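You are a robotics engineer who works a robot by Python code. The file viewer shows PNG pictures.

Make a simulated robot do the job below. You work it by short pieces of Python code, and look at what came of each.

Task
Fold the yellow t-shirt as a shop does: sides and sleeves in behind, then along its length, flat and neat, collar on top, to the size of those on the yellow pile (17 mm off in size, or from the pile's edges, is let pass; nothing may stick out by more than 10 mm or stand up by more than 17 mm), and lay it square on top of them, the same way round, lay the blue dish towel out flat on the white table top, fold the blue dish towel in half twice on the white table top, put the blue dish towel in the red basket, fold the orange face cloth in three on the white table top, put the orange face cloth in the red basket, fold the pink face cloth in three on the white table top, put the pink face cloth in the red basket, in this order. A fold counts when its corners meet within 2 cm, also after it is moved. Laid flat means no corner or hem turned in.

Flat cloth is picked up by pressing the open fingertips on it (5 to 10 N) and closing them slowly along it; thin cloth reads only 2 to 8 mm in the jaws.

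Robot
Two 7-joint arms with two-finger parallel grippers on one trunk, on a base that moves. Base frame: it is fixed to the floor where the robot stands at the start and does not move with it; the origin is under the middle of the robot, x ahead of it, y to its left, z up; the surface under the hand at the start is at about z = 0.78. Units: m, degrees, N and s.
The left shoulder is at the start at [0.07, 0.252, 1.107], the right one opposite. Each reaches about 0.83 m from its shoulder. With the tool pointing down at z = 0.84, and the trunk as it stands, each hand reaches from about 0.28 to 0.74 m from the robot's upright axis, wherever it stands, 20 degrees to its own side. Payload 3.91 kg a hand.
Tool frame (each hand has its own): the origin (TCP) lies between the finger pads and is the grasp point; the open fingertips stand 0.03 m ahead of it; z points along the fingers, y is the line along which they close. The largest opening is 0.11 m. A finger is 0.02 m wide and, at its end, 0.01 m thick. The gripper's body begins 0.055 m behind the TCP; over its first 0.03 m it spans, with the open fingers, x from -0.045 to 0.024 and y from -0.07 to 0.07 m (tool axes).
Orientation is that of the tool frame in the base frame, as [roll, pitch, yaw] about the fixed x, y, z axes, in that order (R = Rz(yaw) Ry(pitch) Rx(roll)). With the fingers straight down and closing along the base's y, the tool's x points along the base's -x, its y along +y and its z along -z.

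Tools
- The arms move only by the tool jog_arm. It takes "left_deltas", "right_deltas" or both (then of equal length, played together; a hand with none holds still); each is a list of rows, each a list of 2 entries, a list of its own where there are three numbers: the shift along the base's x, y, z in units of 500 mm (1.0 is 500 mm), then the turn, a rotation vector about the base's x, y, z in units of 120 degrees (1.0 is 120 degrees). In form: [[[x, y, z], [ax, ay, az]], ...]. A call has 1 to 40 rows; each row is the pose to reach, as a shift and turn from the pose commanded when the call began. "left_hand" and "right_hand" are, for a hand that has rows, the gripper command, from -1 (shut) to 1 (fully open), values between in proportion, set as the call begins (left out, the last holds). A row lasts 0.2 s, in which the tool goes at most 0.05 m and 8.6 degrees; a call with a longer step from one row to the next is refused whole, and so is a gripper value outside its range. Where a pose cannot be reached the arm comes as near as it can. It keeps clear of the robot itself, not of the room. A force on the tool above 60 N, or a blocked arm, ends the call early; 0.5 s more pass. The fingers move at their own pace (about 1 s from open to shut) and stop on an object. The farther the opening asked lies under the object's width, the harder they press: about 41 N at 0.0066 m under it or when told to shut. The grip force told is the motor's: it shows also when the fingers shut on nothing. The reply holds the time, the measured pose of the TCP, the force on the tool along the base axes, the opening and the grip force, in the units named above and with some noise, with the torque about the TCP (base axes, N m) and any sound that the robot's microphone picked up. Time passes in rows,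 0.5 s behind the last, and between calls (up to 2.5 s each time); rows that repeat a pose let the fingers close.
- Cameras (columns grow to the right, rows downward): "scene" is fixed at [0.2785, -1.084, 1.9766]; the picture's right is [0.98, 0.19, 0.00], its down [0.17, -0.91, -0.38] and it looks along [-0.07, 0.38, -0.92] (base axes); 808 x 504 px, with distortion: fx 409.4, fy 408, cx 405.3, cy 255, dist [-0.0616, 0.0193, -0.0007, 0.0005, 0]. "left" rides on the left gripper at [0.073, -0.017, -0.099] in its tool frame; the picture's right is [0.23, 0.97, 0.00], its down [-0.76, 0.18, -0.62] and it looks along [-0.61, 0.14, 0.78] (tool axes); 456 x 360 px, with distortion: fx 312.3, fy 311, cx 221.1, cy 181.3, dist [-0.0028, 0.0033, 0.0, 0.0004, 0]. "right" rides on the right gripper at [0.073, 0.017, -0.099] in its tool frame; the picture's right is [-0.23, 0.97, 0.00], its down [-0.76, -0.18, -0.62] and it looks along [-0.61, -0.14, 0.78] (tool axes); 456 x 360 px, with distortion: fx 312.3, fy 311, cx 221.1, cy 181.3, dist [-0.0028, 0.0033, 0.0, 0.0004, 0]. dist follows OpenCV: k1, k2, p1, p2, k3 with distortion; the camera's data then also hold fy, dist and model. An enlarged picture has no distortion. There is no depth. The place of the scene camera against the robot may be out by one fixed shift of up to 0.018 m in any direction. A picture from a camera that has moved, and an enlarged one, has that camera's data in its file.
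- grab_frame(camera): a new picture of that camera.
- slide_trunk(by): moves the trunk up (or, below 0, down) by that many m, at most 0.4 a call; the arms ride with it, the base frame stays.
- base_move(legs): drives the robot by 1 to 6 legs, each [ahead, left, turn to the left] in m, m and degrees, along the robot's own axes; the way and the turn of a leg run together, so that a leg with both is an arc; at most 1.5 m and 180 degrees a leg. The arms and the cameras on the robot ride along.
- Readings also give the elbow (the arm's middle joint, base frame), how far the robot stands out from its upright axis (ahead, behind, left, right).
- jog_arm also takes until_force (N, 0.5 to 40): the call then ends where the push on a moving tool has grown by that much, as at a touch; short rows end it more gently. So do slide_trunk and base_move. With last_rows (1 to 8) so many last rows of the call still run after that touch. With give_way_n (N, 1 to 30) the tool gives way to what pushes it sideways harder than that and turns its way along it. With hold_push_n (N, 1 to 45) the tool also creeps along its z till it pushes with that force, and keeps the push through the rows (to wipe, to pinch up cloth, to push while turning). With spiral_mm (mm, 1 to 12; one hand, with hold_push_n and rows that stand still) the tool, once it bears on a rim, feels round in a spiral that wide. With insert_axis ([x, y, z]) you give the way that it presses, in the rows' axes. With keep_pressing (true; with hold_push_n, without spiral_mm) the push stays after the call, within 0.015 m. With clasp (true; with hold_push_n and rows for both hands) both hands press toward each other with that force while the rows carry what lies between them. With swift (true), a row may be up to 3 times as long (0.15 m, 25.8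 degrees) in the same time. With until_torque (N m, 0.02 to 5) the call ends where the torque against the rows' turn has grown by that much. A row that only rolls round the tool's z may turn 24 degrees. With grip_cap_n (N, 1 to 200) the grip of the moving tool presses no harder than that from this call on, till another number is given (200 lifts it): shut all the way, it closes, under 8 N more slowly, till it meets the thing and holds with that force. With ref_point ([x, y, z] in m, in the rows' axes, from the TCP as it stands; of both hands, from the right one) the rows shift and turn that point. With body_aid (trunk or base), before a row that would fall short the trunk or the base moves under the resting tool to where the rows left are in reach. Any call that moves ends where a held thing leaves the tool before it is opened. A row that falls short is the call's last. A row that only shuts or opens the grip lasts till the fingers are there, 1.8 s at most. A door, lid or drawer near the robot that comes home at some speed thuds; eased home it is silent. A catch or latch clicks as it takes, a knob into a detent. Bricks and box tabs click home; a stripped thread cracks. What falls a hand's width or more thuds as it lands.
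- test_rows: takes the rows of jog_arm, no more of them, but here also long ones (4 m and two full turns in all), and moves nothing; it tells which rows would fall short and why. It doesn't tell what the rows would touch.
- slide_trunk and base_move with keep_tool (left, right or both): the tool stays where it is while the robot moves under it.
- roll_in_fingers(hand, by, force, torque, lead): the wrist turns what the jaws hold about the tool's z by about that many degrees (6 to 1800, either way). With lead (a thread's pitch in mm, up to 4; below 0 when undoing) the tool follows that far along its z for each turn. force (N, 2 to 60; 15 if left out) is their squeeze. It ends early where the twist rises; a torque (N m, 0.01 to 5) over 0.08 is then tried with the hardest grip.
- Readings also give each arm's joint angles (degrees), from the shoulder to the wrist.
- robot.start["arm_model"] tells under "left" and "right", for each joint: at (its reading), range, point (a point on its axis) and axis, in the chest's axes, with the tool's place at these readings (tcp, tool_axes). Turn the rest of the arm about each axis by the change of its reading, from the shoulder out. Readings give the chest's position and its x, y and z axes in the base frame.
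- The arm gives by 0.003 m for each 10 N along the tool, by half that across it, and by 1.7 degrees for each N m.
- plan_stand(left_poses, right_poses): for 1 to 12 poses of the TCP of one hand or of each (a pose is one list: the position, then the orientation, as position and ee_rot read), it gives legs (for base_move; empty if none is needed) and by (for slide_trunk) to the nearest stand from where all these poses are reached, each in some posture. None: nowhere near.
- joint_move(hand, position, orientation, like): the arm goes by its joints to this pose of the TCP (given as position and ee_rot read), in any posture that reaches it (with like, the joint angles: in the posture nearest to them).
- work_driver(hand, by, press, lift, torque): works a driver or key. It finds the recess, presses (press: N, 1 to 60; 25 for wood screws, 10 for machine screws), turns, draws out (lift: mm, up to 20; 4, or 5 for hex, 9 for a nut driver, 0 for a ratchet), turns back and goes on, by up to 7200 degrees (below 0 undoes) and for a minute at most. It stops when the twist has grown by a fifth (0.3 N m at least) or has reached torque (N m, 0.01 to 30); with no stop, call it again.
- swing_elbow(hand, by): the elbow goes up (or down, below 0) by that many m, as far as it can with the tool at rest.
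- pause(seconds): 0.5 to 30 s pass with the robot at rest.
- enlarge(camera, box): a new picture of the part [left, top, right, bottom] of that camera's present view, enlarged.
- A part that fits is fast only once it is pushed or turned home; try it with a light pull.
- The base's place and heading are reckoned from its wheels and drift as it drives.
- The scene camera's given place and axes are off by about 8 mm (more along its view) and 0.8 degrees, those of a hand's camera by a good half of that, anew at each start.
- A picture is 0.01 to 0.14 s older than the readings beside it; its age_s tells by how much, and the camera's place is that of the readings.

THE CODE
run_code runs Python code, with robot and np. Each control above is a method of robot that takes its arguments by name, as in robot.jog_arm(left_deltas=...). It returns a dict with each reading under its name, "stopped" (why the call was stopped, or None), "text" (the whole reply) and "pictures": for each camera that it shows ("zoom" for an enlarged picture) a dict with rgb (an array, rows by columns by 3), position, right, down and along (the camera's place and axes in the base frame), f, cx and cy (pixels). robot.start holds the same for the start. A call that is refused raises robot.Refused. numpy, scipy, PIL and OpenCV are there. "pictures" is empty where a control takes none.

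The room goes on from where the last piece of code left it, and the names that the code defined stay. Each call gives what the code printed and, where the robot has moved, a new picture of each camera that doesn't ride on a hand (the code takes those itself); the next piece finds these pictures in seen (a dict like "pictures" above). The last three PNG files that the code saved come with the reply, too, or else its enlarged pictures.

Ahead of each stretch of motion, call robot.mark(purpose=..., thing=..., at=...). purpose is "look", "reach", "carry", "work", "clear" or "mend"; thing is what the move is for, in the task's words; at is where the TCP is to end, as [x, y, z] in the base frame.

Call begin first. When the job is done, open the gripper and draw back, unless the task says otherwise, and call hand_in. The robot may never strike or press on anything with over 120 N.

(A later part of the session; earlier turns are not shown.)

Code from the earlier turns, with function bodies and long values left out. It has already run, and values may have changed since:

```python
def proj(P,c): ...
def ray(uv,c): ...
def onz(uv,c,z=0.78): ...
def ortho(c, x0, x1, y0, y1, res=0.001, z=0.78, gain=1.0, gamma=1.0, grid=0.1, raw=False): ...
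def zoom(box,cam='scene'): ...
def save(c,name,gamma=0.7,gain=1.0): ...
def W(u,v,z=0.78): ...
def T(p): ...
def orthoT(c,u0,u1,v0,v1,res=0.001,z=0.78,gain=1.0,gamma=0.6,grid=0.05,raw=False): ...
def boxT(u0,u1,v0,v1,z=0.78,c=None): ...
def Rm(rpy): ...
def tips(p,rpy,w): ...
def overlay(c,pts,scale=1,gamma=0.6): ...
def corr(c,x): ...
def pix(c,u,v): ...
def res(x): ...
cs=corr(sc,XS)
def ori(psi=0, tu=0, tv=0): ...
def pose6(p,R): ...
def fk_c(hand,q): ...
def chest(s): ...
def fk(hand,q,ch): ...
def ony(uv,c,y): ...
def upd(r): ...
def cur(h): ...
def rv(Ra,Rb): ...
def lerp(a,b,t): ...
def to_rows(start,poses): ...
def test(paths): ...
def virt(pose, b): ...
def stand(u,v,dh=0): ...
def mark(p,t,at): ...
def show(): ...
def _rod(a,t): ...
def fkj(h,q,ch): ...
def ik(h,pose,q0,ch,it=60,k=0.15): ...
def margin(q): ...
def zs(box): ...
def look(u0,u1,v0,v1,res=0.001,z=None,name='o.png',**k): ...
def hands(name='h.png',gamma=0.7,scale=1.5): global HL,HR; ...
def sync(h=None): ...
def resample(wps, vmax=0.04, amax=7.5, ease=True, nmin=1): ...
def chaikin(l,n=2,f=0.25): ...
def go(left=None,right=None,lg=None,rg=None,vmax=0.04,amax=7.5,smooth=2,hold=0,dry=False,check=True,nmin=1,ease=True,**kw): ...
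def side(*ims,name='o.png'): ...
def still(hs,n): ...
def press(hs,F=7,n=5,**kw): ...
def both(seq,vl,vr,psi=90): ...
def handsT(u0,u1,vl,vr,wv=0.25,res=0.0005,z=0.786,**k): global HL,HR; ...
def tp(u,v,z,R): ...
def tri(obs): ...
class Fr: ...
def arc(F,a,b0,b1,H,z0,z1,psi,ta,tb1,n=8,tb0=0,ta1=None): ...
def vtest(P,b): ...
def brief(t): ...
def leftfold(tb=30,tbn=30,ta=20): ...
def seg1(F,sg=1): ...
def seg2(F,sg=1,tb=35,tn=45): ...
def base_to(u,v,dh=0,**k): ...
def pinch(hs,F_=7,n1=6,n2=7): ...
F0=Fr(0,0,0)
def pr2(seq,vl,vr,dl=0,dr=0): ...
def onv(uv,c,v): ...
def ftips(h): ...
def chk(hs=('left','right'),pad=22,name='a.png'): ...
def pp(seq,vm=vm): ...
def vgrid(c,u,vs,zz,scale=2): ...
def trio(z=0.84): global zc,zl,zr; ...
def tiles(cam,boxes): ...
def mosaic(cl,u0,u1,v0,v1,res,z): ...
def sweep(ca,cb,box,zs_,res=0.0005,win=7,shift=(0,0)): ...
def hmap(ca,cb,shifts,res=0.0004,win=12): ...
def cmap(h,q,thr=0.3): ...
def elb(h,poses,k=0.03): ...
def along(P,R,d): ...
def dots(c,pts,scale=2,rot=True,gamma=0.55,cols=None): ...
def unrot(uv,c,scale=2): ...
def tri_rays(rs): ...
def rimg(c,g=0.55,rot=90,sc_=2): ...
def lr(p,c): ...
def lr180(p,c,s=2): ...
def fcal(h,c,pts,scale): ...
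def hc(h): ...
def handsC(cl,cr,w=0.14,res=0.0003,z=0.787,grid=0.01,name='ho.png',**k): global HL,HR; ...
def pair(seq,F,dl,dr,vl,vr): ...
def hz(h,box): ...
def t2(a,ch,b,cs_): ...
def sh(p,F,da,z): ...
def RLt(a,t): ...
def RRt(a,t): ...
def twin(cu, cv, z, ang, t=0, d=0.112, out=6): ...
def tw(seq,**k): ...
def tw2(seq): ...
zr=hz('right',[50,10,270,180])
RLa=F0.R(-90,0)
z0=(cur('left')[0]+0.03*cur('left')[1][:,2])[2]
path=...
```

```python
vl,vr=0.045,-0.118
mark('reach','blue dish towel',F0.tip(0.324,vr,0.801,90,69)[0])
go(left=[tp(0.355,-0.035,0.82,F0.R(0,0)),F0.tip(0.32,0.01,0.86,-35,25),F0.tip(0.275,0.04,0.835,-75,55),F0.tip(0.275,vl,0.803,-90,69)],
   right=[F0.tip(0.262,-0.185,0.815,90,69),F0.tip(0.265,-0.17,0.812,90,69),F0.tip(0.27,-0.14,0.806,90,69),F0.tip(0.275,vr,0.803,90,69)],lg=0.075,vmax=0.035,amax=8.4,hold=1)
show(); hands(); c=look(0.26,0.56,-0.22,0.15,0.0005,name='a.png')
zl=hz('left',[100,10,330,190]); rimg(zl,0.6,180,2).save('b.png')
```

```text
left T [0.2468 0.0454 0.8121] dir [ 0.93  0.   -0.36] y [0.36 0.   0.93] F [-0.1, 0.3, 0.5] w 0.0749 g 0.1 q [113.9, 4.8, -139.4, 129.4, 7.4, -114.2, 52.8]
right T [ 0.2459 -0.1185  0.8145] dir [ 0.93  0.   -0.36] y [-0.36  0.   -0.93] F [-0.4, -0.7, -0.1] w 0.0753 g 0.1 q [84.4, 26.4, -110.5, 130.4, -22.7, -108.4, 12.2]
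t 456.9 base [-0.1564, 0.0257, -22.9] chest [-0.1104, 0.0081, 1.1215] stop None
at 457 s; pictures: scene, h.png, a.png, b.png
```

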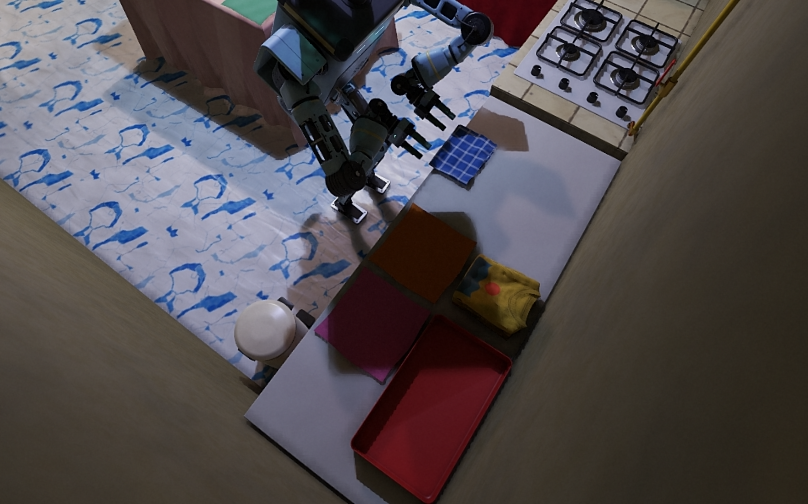

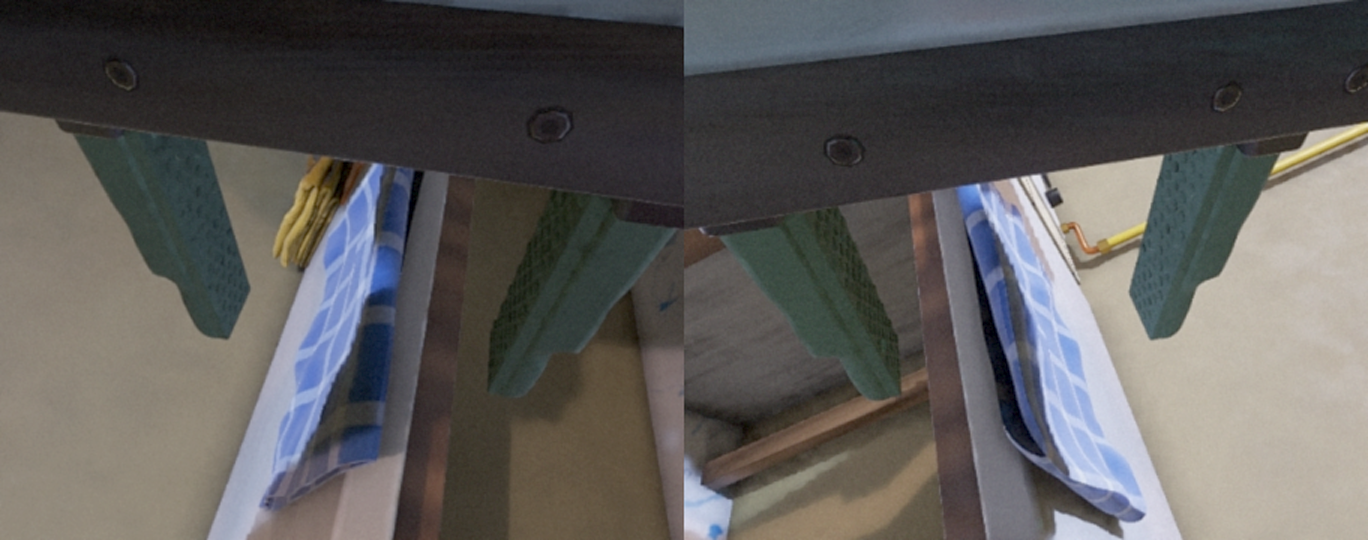

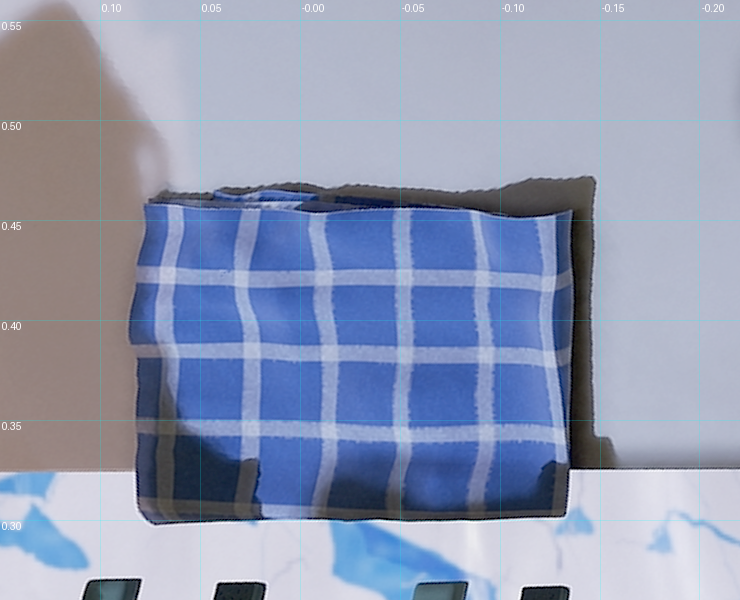

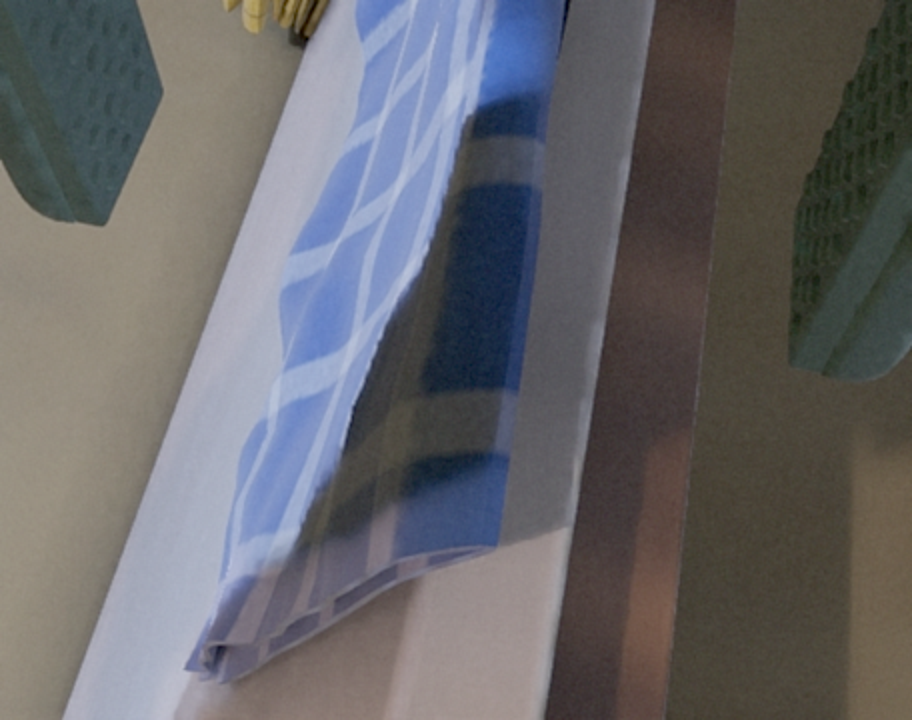

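```python
vl,vr=0.05,-0.119
go(**pr2([(0.324,0.80,68)],vl,vr),vmax=0.02,hold=1)
r=upd(robot.jog_arm(**still(['left','right'],1),left_hand=-1,right_hand=-1,grip_cap_n=25)); show()
hands()
```

```text
left T [0.2956 0.0502 0.8091] dir [ 0.93  0.   -0.37] y [0.37 0.   0.93] F [-0.2, 0.5, 0.2] w 0.0035 g 25.7 q [114.7, 11.6, -136.1, 124.2, 4.5, -103.7, 46.2]
right T [ 0.2954 -0.1189  0.8113] dir [ 0.93  0.   -0.37] y [-0.37 -0.   -0.93] F [-0.4, 0.0, -0.6] w 0.0031 g 25.3 q [87.8, 27.7, -107.7, 124.4, -17.3, -100.0, 13.1]
t 461.5 base [-0.1564, 0.0257, -22.9] chest [-0.1107, 0.0084, 1.1219] stop None
at 462 s; pictures: scene, h.png
```

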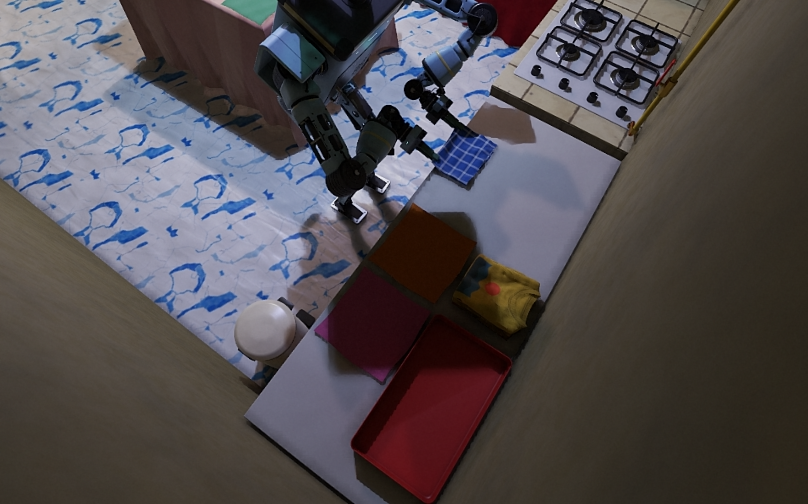

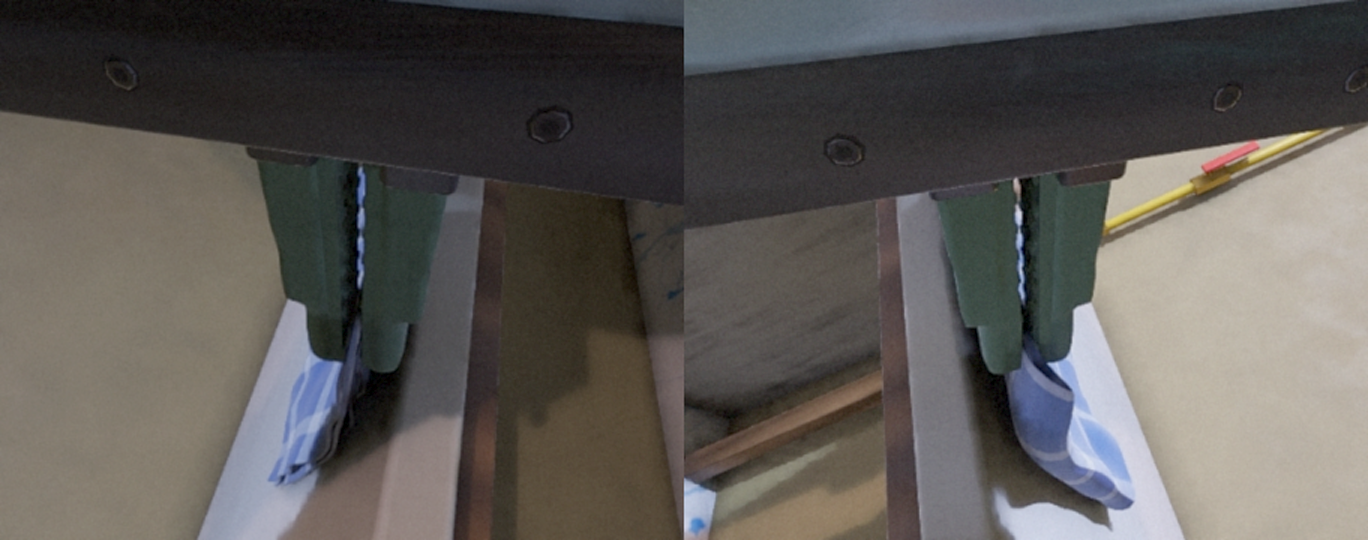

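```python
P=pr2([(0.35,0.845,58),(0.42,0.92,30),(0.47,0.965,4)],vl,vr)
mark('mend','blue dish towel',P['right'][-1][0])
go(**P,vmax=0.03,hold=3)
show(); hands()
uv=proj(np.array([W(0.42,-0.17,0.98),W(0.52,0.10,0.98),W(0.42,-0.17,0.78),W(0.52,0.10,0.78),W(0.52,-0.17,0.78),W(0.42,0.1,0.98)]),cs)
c=zs([int(uv[:,0].min()-5),int(max(0,uv[:,1].min()-5)),int(uv[:,0].max()+5),int(uv[:,1].max()+5)]); save(c,'a.png',0.5)
zl=hz('left',[130,0,330,160]); rimg(zl,0.6,180,2).save('b.png')
```

```text
left T [0.4677 0.0503 0.9935] dir [ 0.07  0.   -1.  ] y [1.   0.   0.07] F [0.0, 0.2, 0.0] w 0.0035 g 25.3 q [132.3, 13.8, -101.2, 65.4, 102.0, -85.8, -39.5]
right T [ 0.467  -0.1188  0.9954] dir [ 0.07  0.   -1.  ] y [-1.    0.   -0.07] F [-0.4, 0.0, 0.0] w 0.0031 g 25.0 q [115.8, 12.5, -70.2, 65.6, 75.7, -103.3, -39.6]
t 464.7 base [-0.1564, 0.0257, -22.9] chest [-0.1108, 0.0084, 1.122] stop None
at 466 s; pictures: scene, h.png, a.png, b.png
```

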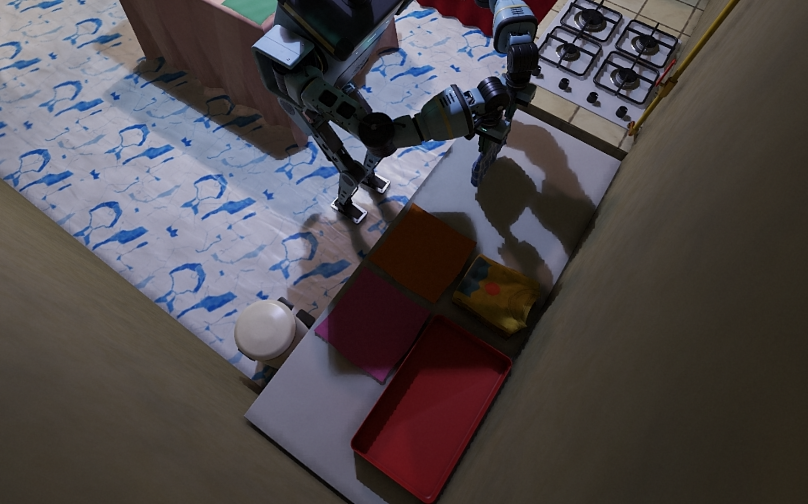

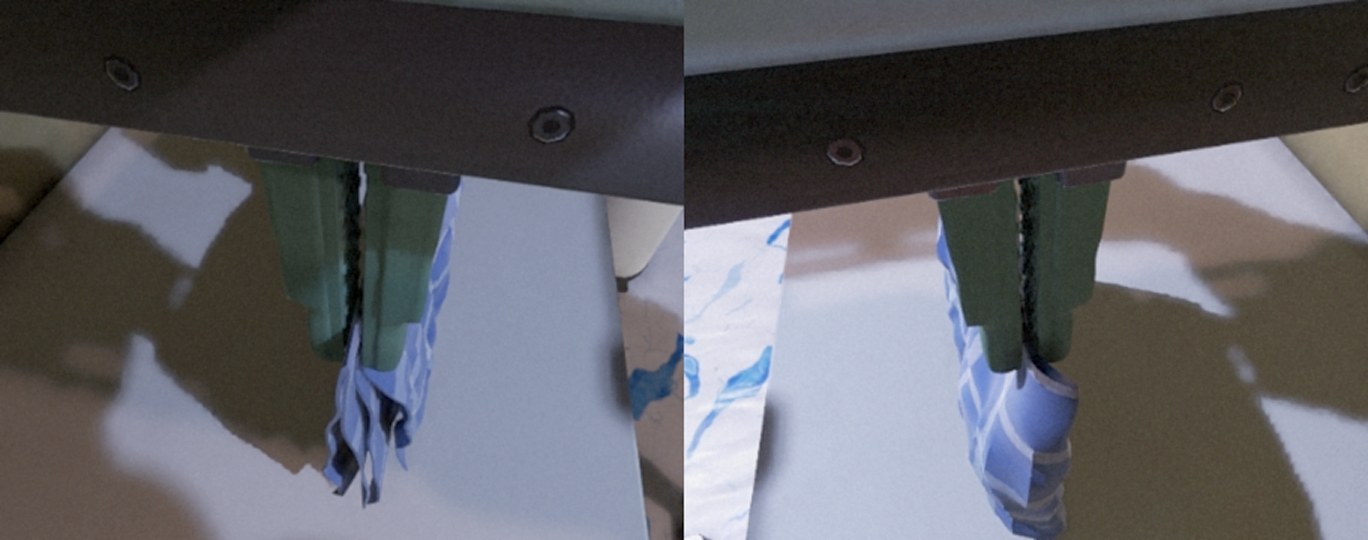

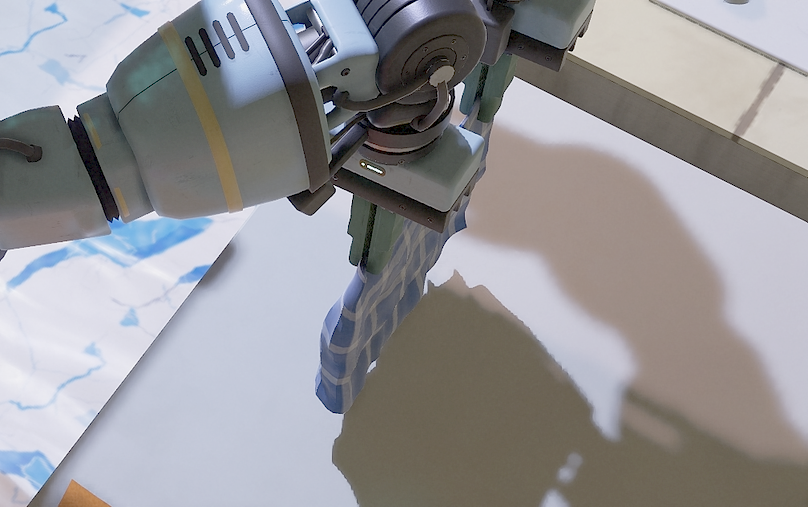

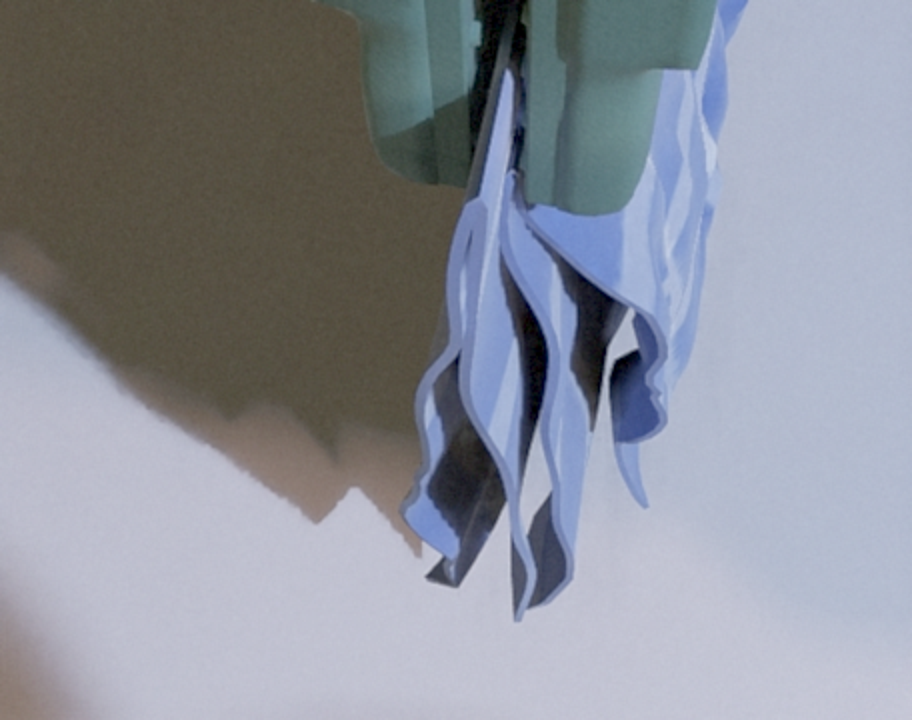

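```python
P=pr2([(0.50,0.965,50)],vl,vr)
go(**P,vmax=0.03,amax=7,hold=3)
hands()
zl=hz('left',[0,10,260,215]); rimg(zl,0.6,180,2).save('b.png')
zr=hz('right',[196,10,456,215]); rimg(zr,0.6,180,2).save('a.png')
```

```text
at 470 s; pictures: scene, h.png, b.png, a.png
```

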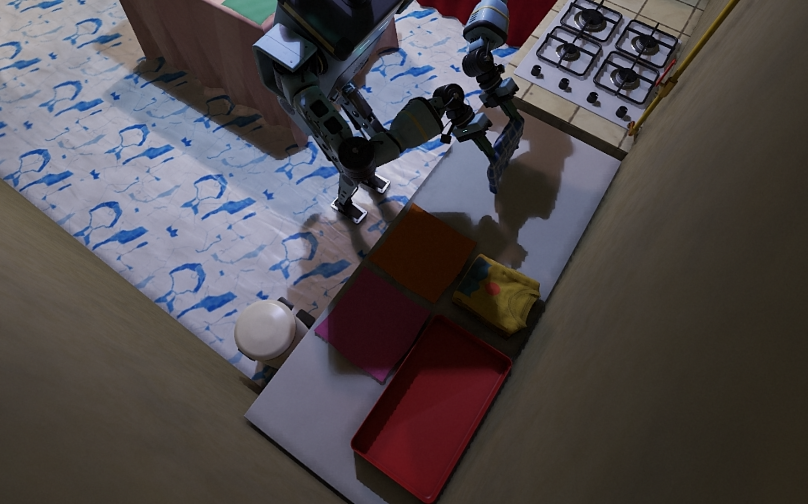

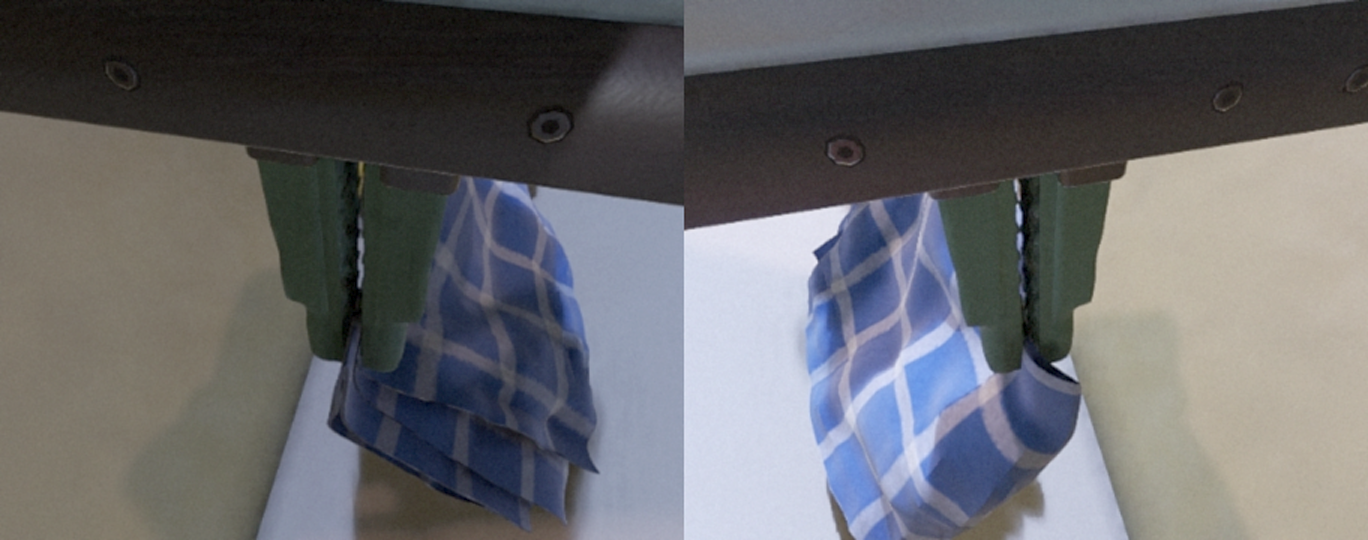

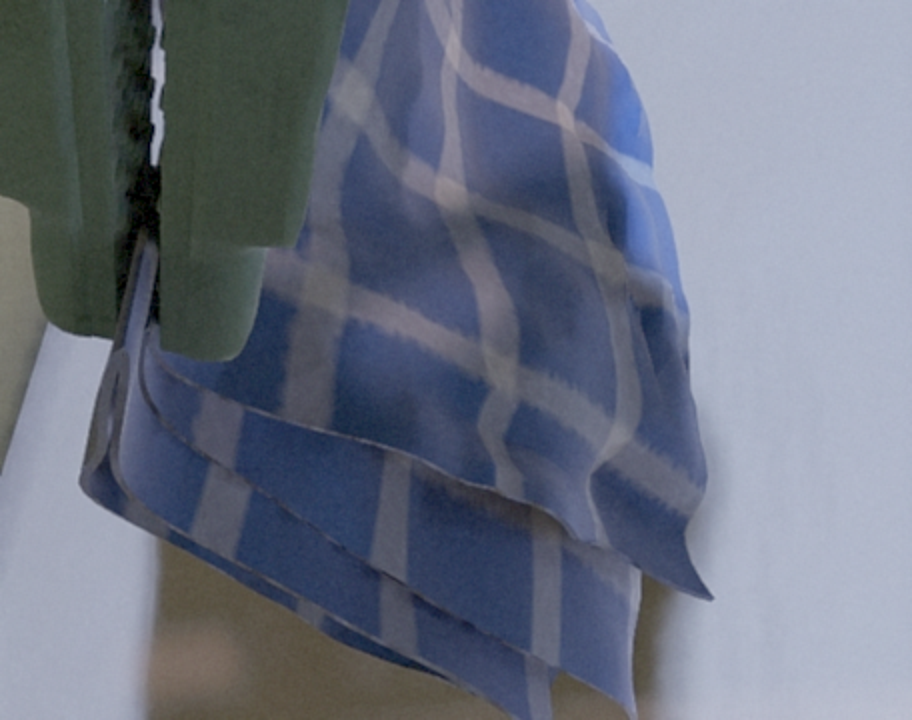

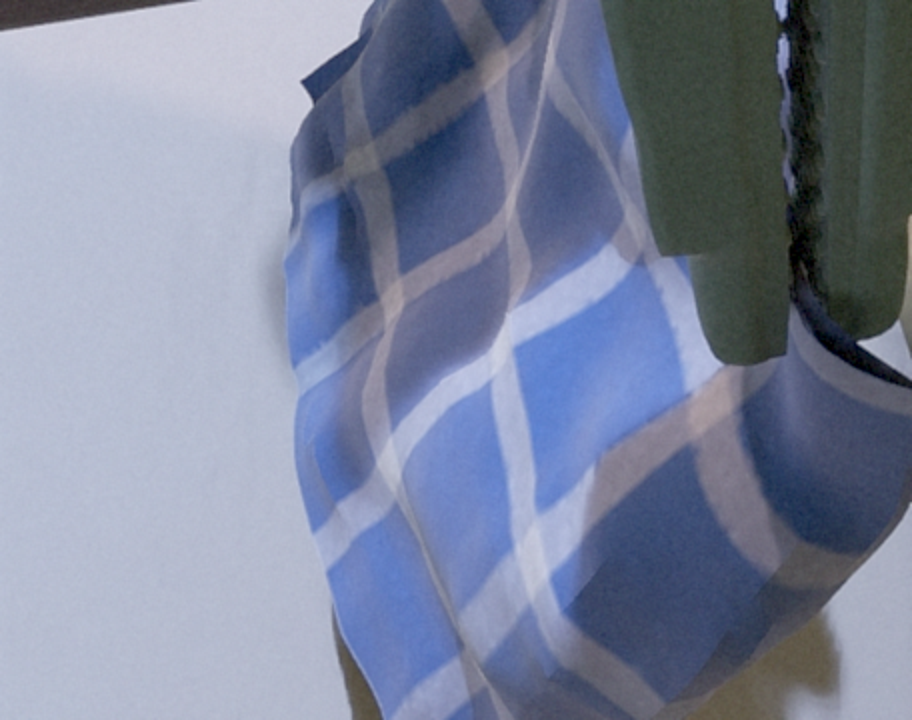

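```python
HLc=hc('left'); rimg(hz('left',[30,0,220,150]),0.55,180,2).save('b.png')
for nm,p in (('C',(598,472)),('A',(566,523)),('D',(528,528)),('B',(470,500))):
    o_,d=lr180(p,HLc,1.5); print(nm,[T(o_+d*(z-o_[2])/d[2]).round(3).tolist() for z in (0.845,0.835,0.825,0.815)])
uv=proj(np.array([W(0.47,-0.17,0.98),W(0.56,0.10,0.98),W(0.47,-0.17,0.80),W(0.56,0.10,0.80),W(0.56,-0.17,0.80),W(0.47,0.1,0.98)]),cs)
c=zs([int(uv[:,0].min()-3),int(max(0,uv[:,1].min()-3)),int(uv[:,0].max()+3),int(uv[:,1].max()+3)]); save(c,'a.png',0.5)
```

```text
C [[0.488, 0.051, 0.845], [0.493, 0.047, 0.835], [0.498, 0.043, 0.825], [0.503, 0.04, 0.815]]
A [[0.502, 0.07, 0.845], [0.508, 0.067, 0.835], [0.514, 0.064, 0.825], [0.52, 0.061, 0.815]]
D [[0.519, 0.072, 0.845], [0.526, 0.069, 0.835], [0.532, 0.067, 0.825], [0.539, 0.064, 0.815]]
B [[0.55, 0.061, 0.845], [0.559, 0.057, 0.835], [0.567, 0.054, 0.825], [0.575, 0.051, 0.815]]
at 470 s; pictures: b.png, a.png
```

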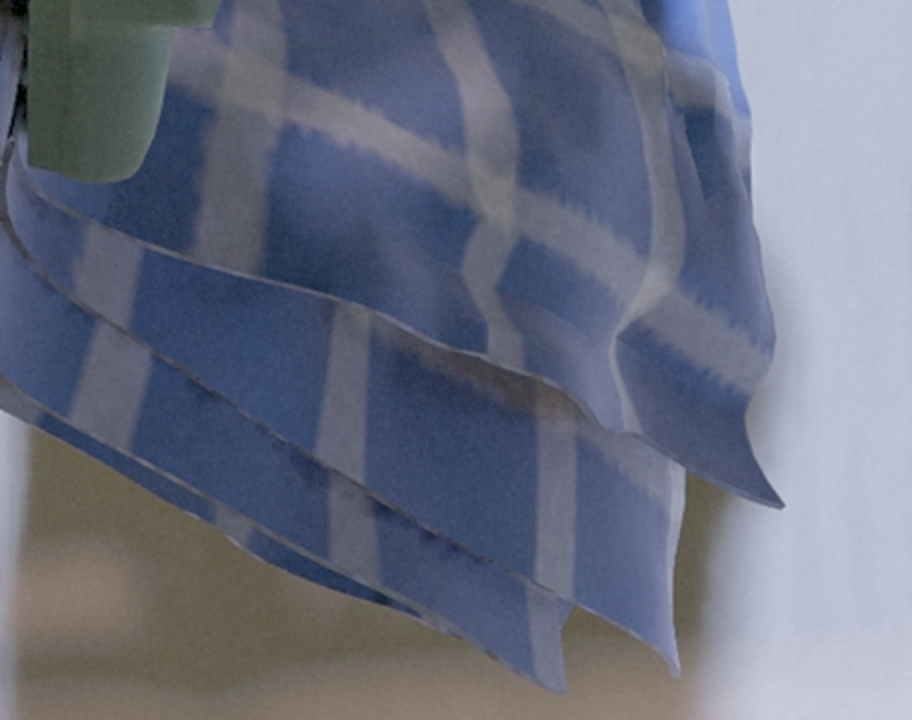

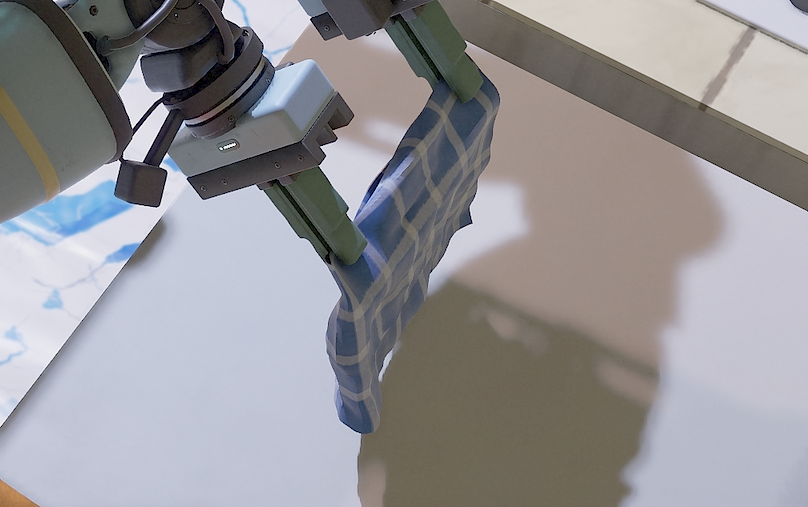

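```python
ph=np.radians(35); wv=np.array([np.cos(ph),-np.sin(ph)]); nv=np.array([-np.sin(ph),-np.cos(ph)])
G={'left':(0.022,0.13),'right':(0.191,0.13)}
K=np.array([0.365,0.025])
def gp(h,s,lift,back,yaw,roll,t,zend=0.797):
    e1,e2=G[h]; w=e2*np.cos(ph)+e1*np.sin(ph); n=e1*np.cos(ph)-e2*np.sin(ph)
    q=K+nv*n+wv*(min(s,w)-back); z=max(0.785+max(w-s,0)+lift,zend)
    return tp(q[0],q[1],z,Fr(0,0,yaw).R(-90 if h=='left' else 90,t,-roll))
hang={h:[gp(h,0,0.025,0.025,-35,22,3)] for h in G}
mid={'left':[F0.tip(0.45,0.065,0.955,-90,25)],'right':[F0.tip(0.42,-0.095,0.995,90,25)]}
lay={'left':[gp('left',0.01,0.004,0.012,-35,22,0),gp('left',0.06,0.006,0.0,-25,16,-6),gp('left',0.11,0.006,0,-10,8,-10),gp('left',0.16,0,0,-3,2,-10),gp('left',0.22,0,0,0,0,-10)],
     'right':[gp('right',0.01,0.004,0.012,-35,22,0),gp('right',0.06,0.006,0.0,-32,20,-4),gp('right',0.11,0.006,0,-26,16,-6),gp('right',0.16,0.006,0,-15,9,-8),gp('right',0.22,0,0,0,0,-10)]}
for h in G: print(h,[T(p+0.03*R[:,2]).round(3).tolist() for p,R in hang[h]+lay[h]])
go(**{h:mid[h]+hang[h] for h in G},dry=True,vmax=0.03)
go(**{h:mid[h]+hang[h]+lay[h] for h in G},dry=True,vmax=0.03)
```

```text
left [[0.377, 0.086, 0.929], [0.396, 0.072, 0.898], [0.447, 0.037, 0.85], [0.488, 0.008, 0.8], [0.495, 0.003, 0.797], [0.495, 0.003, 0.797]]
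right [[0.298, -0.028, 1.026], [0.316, -0.041, 0.995], [0.367, -0.076, 0.947], [0.408, -0.105, 0.897], [0.449, -0.134, 0.847], [0.495, -0.166, 0.797]]
11 rows: every row is in reach
22 rows: left hand would fall short: row 17, 18, 19, 20, 21, 22 (row 17: the arm is stretched; short by 0.011 m and 3.0 degrees; the last pose is in reach with the trunk moved by -0.1 m; with body_aid the robot looks for a place from which the rows are in reach)
at 470 s; pictures: scene
```

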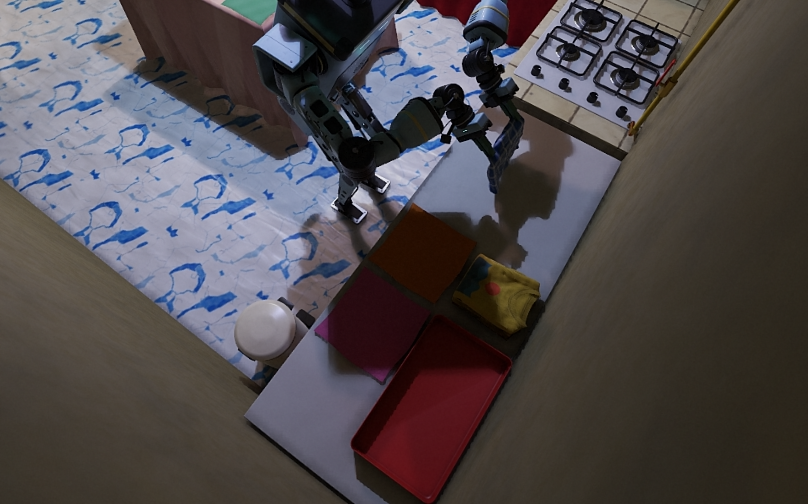

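```python
K=np.array([0.36,0.055])
hang={h:[gp(h,0,0.025,0.02,-35,22,3)] for h in G}
mid={'left':[F0.tip(0.45,0.08,0.955,-90,25)],'right':[F0.tip(0.42,-0.08,0.995,90,25)]}
lay={'left':[gp('left',0.01,0.004,0.01,-35,22,0),gp('left',0.06,0.006,0.0,-25,16,-2),gp('left',0.11,0.006,0,-10,8,-3),gp('left',0.16,0,0,-3,2,-3),gp('left',0.22,0,0,0,0,-3)],
     'right':[gp('right',0.01,0.004,0.01,-35,22,0),gp('right',0.06,0.006,0.0,-32,20,-3),gp('right',0.11,0.006,0,-26,16,-5),gp('right',0.16,0.006,0,-15,9,-6),gp('right',0.22,0,0,0,0,-6)]}
t=go(**{h:mid[h]+hang[h]+lay[h] for h in G},dry=True,vmax=0.03)
if 'every row' in t:
    mark('work','blue dish towel',lay['right'][-1][0])
    go(**{h:mid[h]+hang[h] for h in G},vmax=0.028,hold=3); show(); hands()
    zl=hz('left',[60,0,330,213]); rimg(zl,0.6,180,2).save('b.png')
    uv=proj(np.array([W(0.25,-0.12,1.03),W(0.42,0.15,0.95),W(0.25,-0.12,0.85),W(0.42,0.15,0.78),W(0.35,0.03,0.78)]),cs)
    c=zs([int(uv[:,0].min()-3),int(max(0,uv[:,1].min()-3)),int(uv[:,0].max()+3),int(uv[:,1].max()+3)]); save(c,'a.png',0.5)
```

```text
22 rows: every row is in reach
left T [0.3803 0.1226 0.9562] dir [-0.17 -0.34 -0.93] y [ 0.83 -0.55  0.05] F [-2.0, -0.9, 2.6] w 0.0035 g 25.4 q [128.1, 38.2, -100.6, 88.2, 118.6, -77.4, -78.4]
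right T [0.3009 0.0103 1.0542] dir [-0.17 -0.33 -0.93] y [-0.83  0.56 -0.05] F [1.3, 0.6, -2.2] w 0.0031 g 24.9 q [135.9, -7.5, -92.0, 67.0, 111.8, -114.3, 20.1]
t 472.8 base [-0.1564, 0.0257, -22.9] chest [-0.1107, 0.0083, 1.1221] stop None
at 474 s; pictures: scene, h.png, b.png, a.png
```

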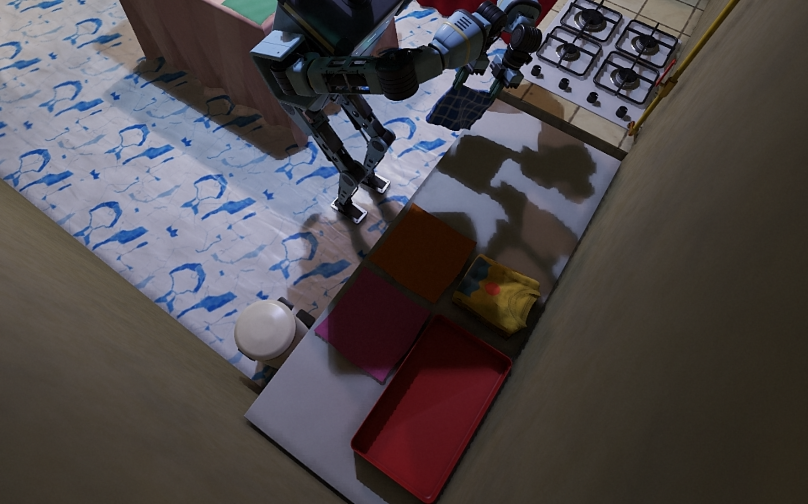

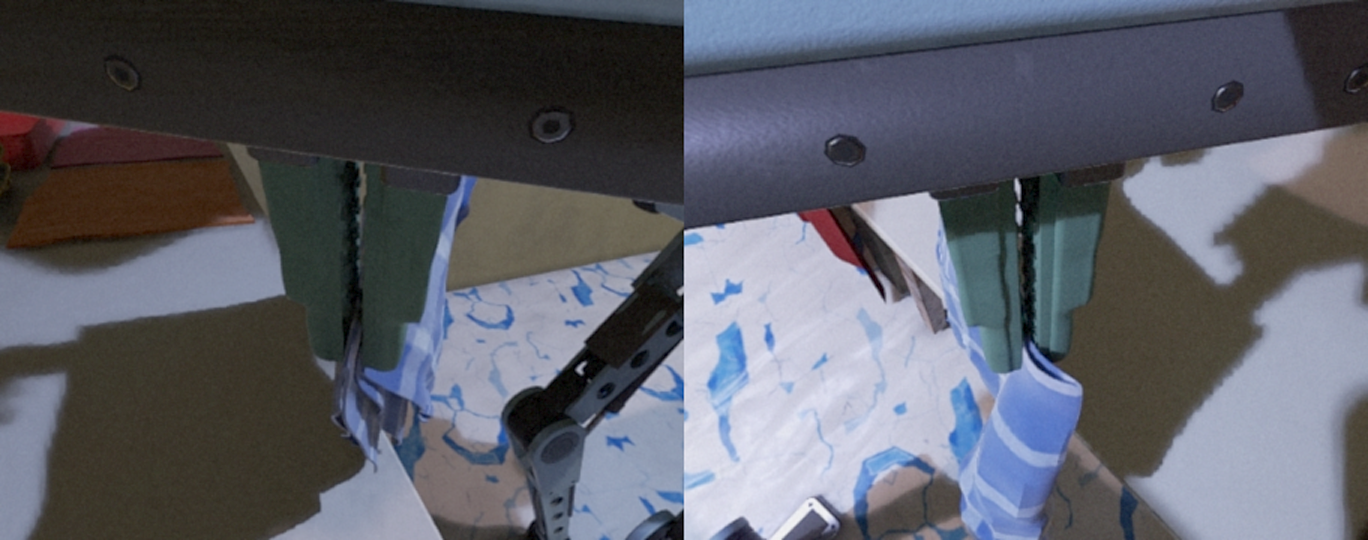

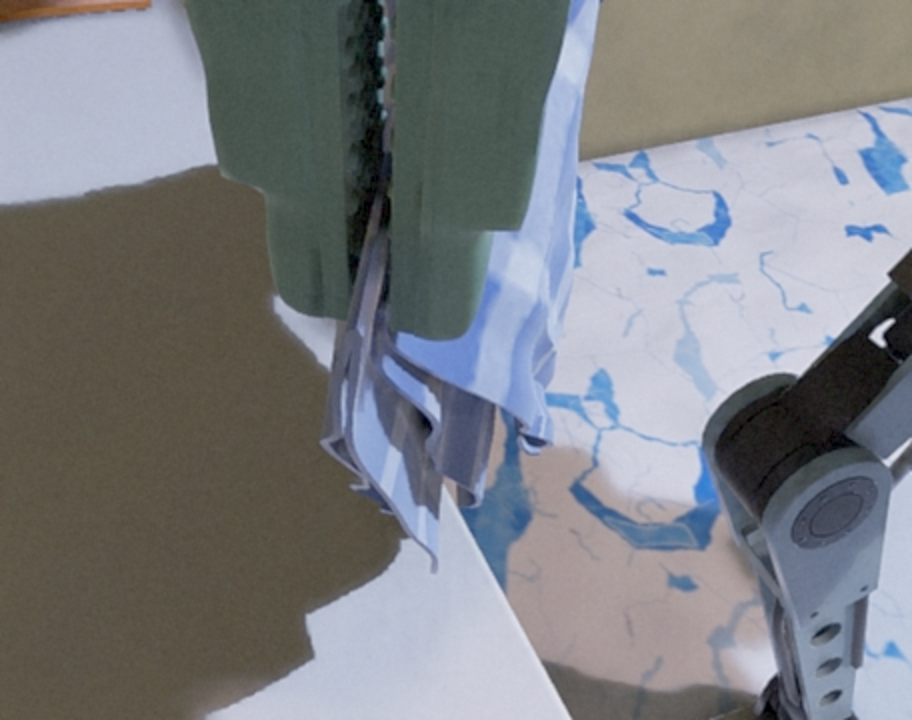

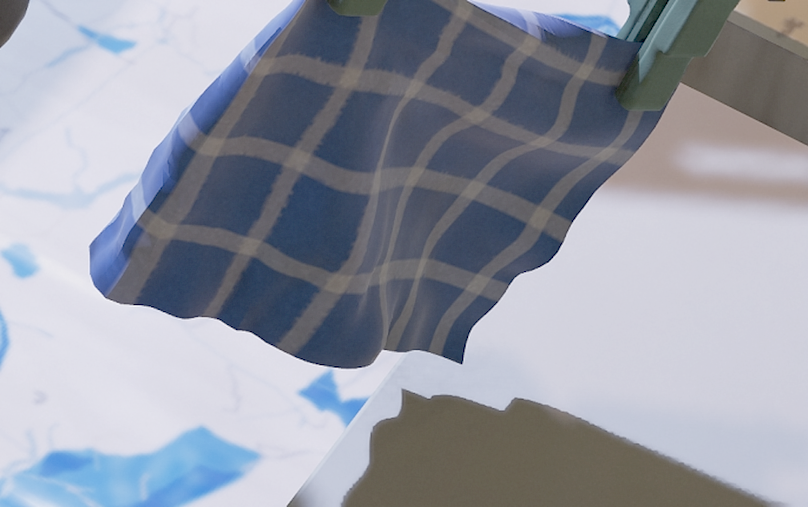

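```python
vl,vr=0.085,-0.0825
P=pr2([(0.315,0.955,3),(0.28,0.90,2),(0.28,0.83,0)],vl,vr)
mark('mend','blue dish towel',F0.tip(0.472,vr,0.797,90,-4)[0])
go(**P,vmax=0.028,hold=3); show(); hands()
zl=hz('left',[130,0,330,160]); rimg(zl,0.6,180,2).save('b.png')
```

```text
left T [0.2791 0.0854 0.8581] dir [ 0.01  0.01 -1.  ] y [1.   0.   0.01] F [0.0, 0.2, 0.4] w 0.0035 g 25.0 q [132.3, 29.9, -117.4, 115.2, 91.9, -66.8, -7.7]
right T [ 0.2792 -0.0826  0.8605] dir [ 0.01  0.   -1.  ] y [-1.   -0.   -0.01] F [-0.3, -0.1, 0.0] w 0.0031 g 24.7 q [120.6, 21.3, -102.8, 108.4, 87.4, -78.0, -2.8]
t 477.3 base [-0.1564, 0.0257, -22.9] chest [-0.1106, 0.0082, 1.1221] stop None
at 478 s; pictures: scene, h.png, b.png
```

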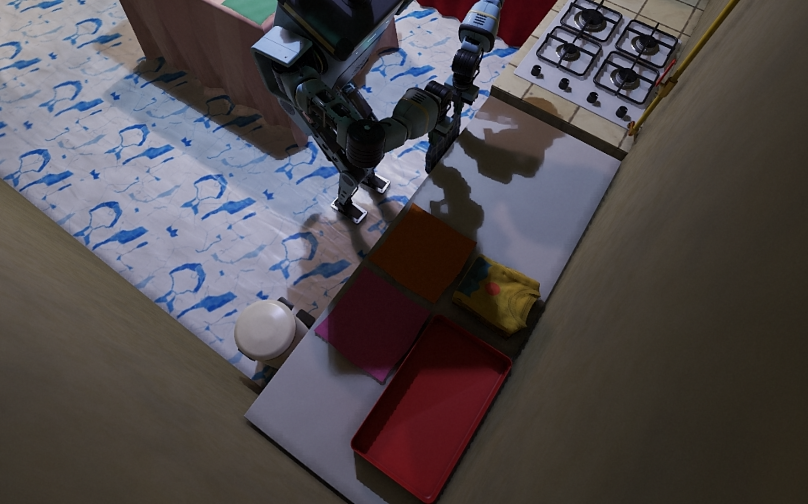

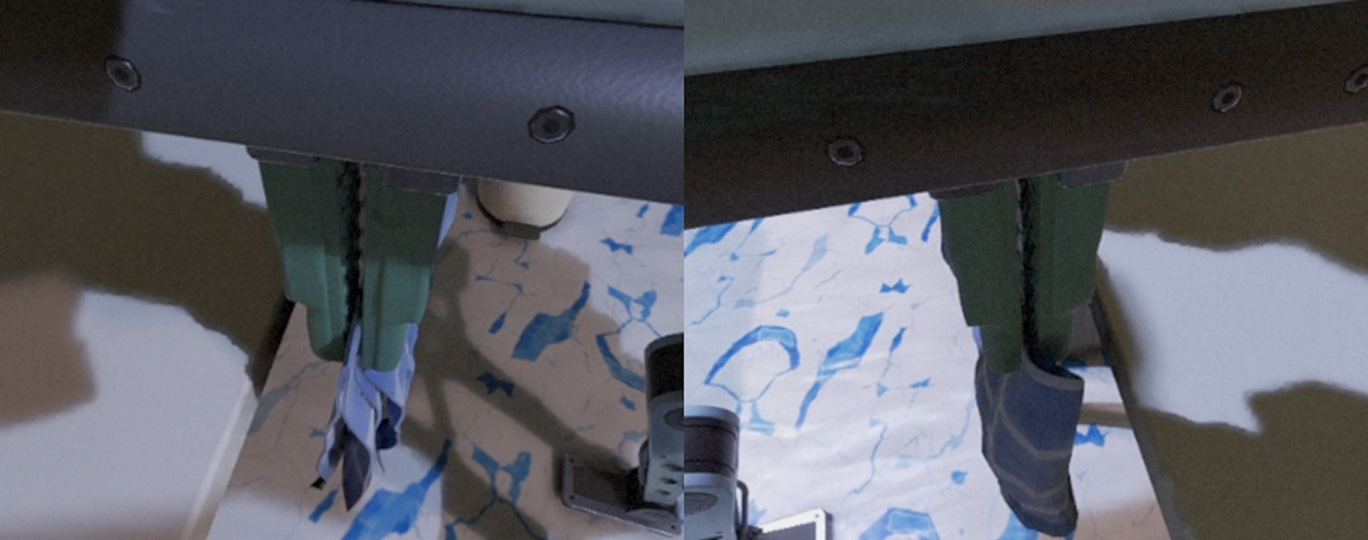

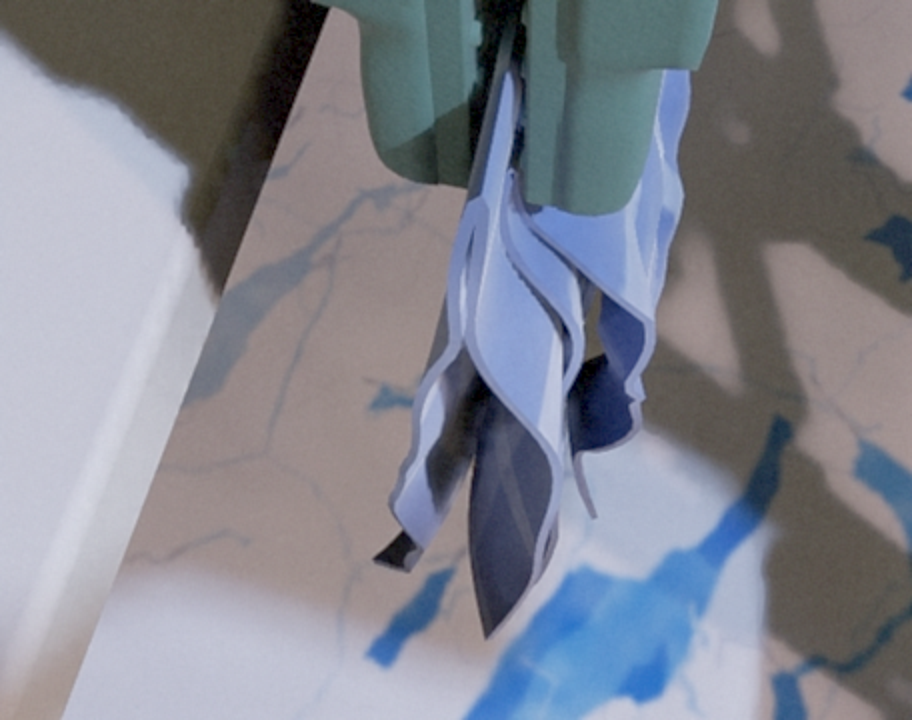

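```python
P=pr2([(0.305,0.803,-8),(0.35,0.80,-14),(0.42,0.798,-10),(0.472,0.797,-3)],vl,vr)
go(**P,vmax=0.014,hold=1); show(); hands()
c=look(0.28,0.56,-0.16,0.18,0.0004,name='a.png')
zl=hz('left',[0,0,260,205]); rimg(zl,0.6,180,2).save('b.png')
```

```text
left T [0.4725 0.0848 0.826 ] dir [-0.05  0.01 -1.  ] y [ 1.    0.01 -0.05] F [-0.7, 0.5, 2.6] w 0.0035 g 25.2 q [119.3, 12.0, -112.2, 56.2, 104.7, -74.4, -48.1]
right T [ 0.4725 -0.0828  0.8278] dir [-0.05 -0.   -1.  ] y [-1.    0.    0.05] F [-1.2, 0.5, 1.7] w 0.0031 g 24.0 q [113.4, 1.8, -100.2, 45.3, 95.4, -81.2, -46.6]
t 481.3 base [-0.1564, 0.0257, -22.9] chest [-0.1111, 0.0084, 1.1223] stop None
at 481 s; pictures: scene, h.png, a.png, b.png
```

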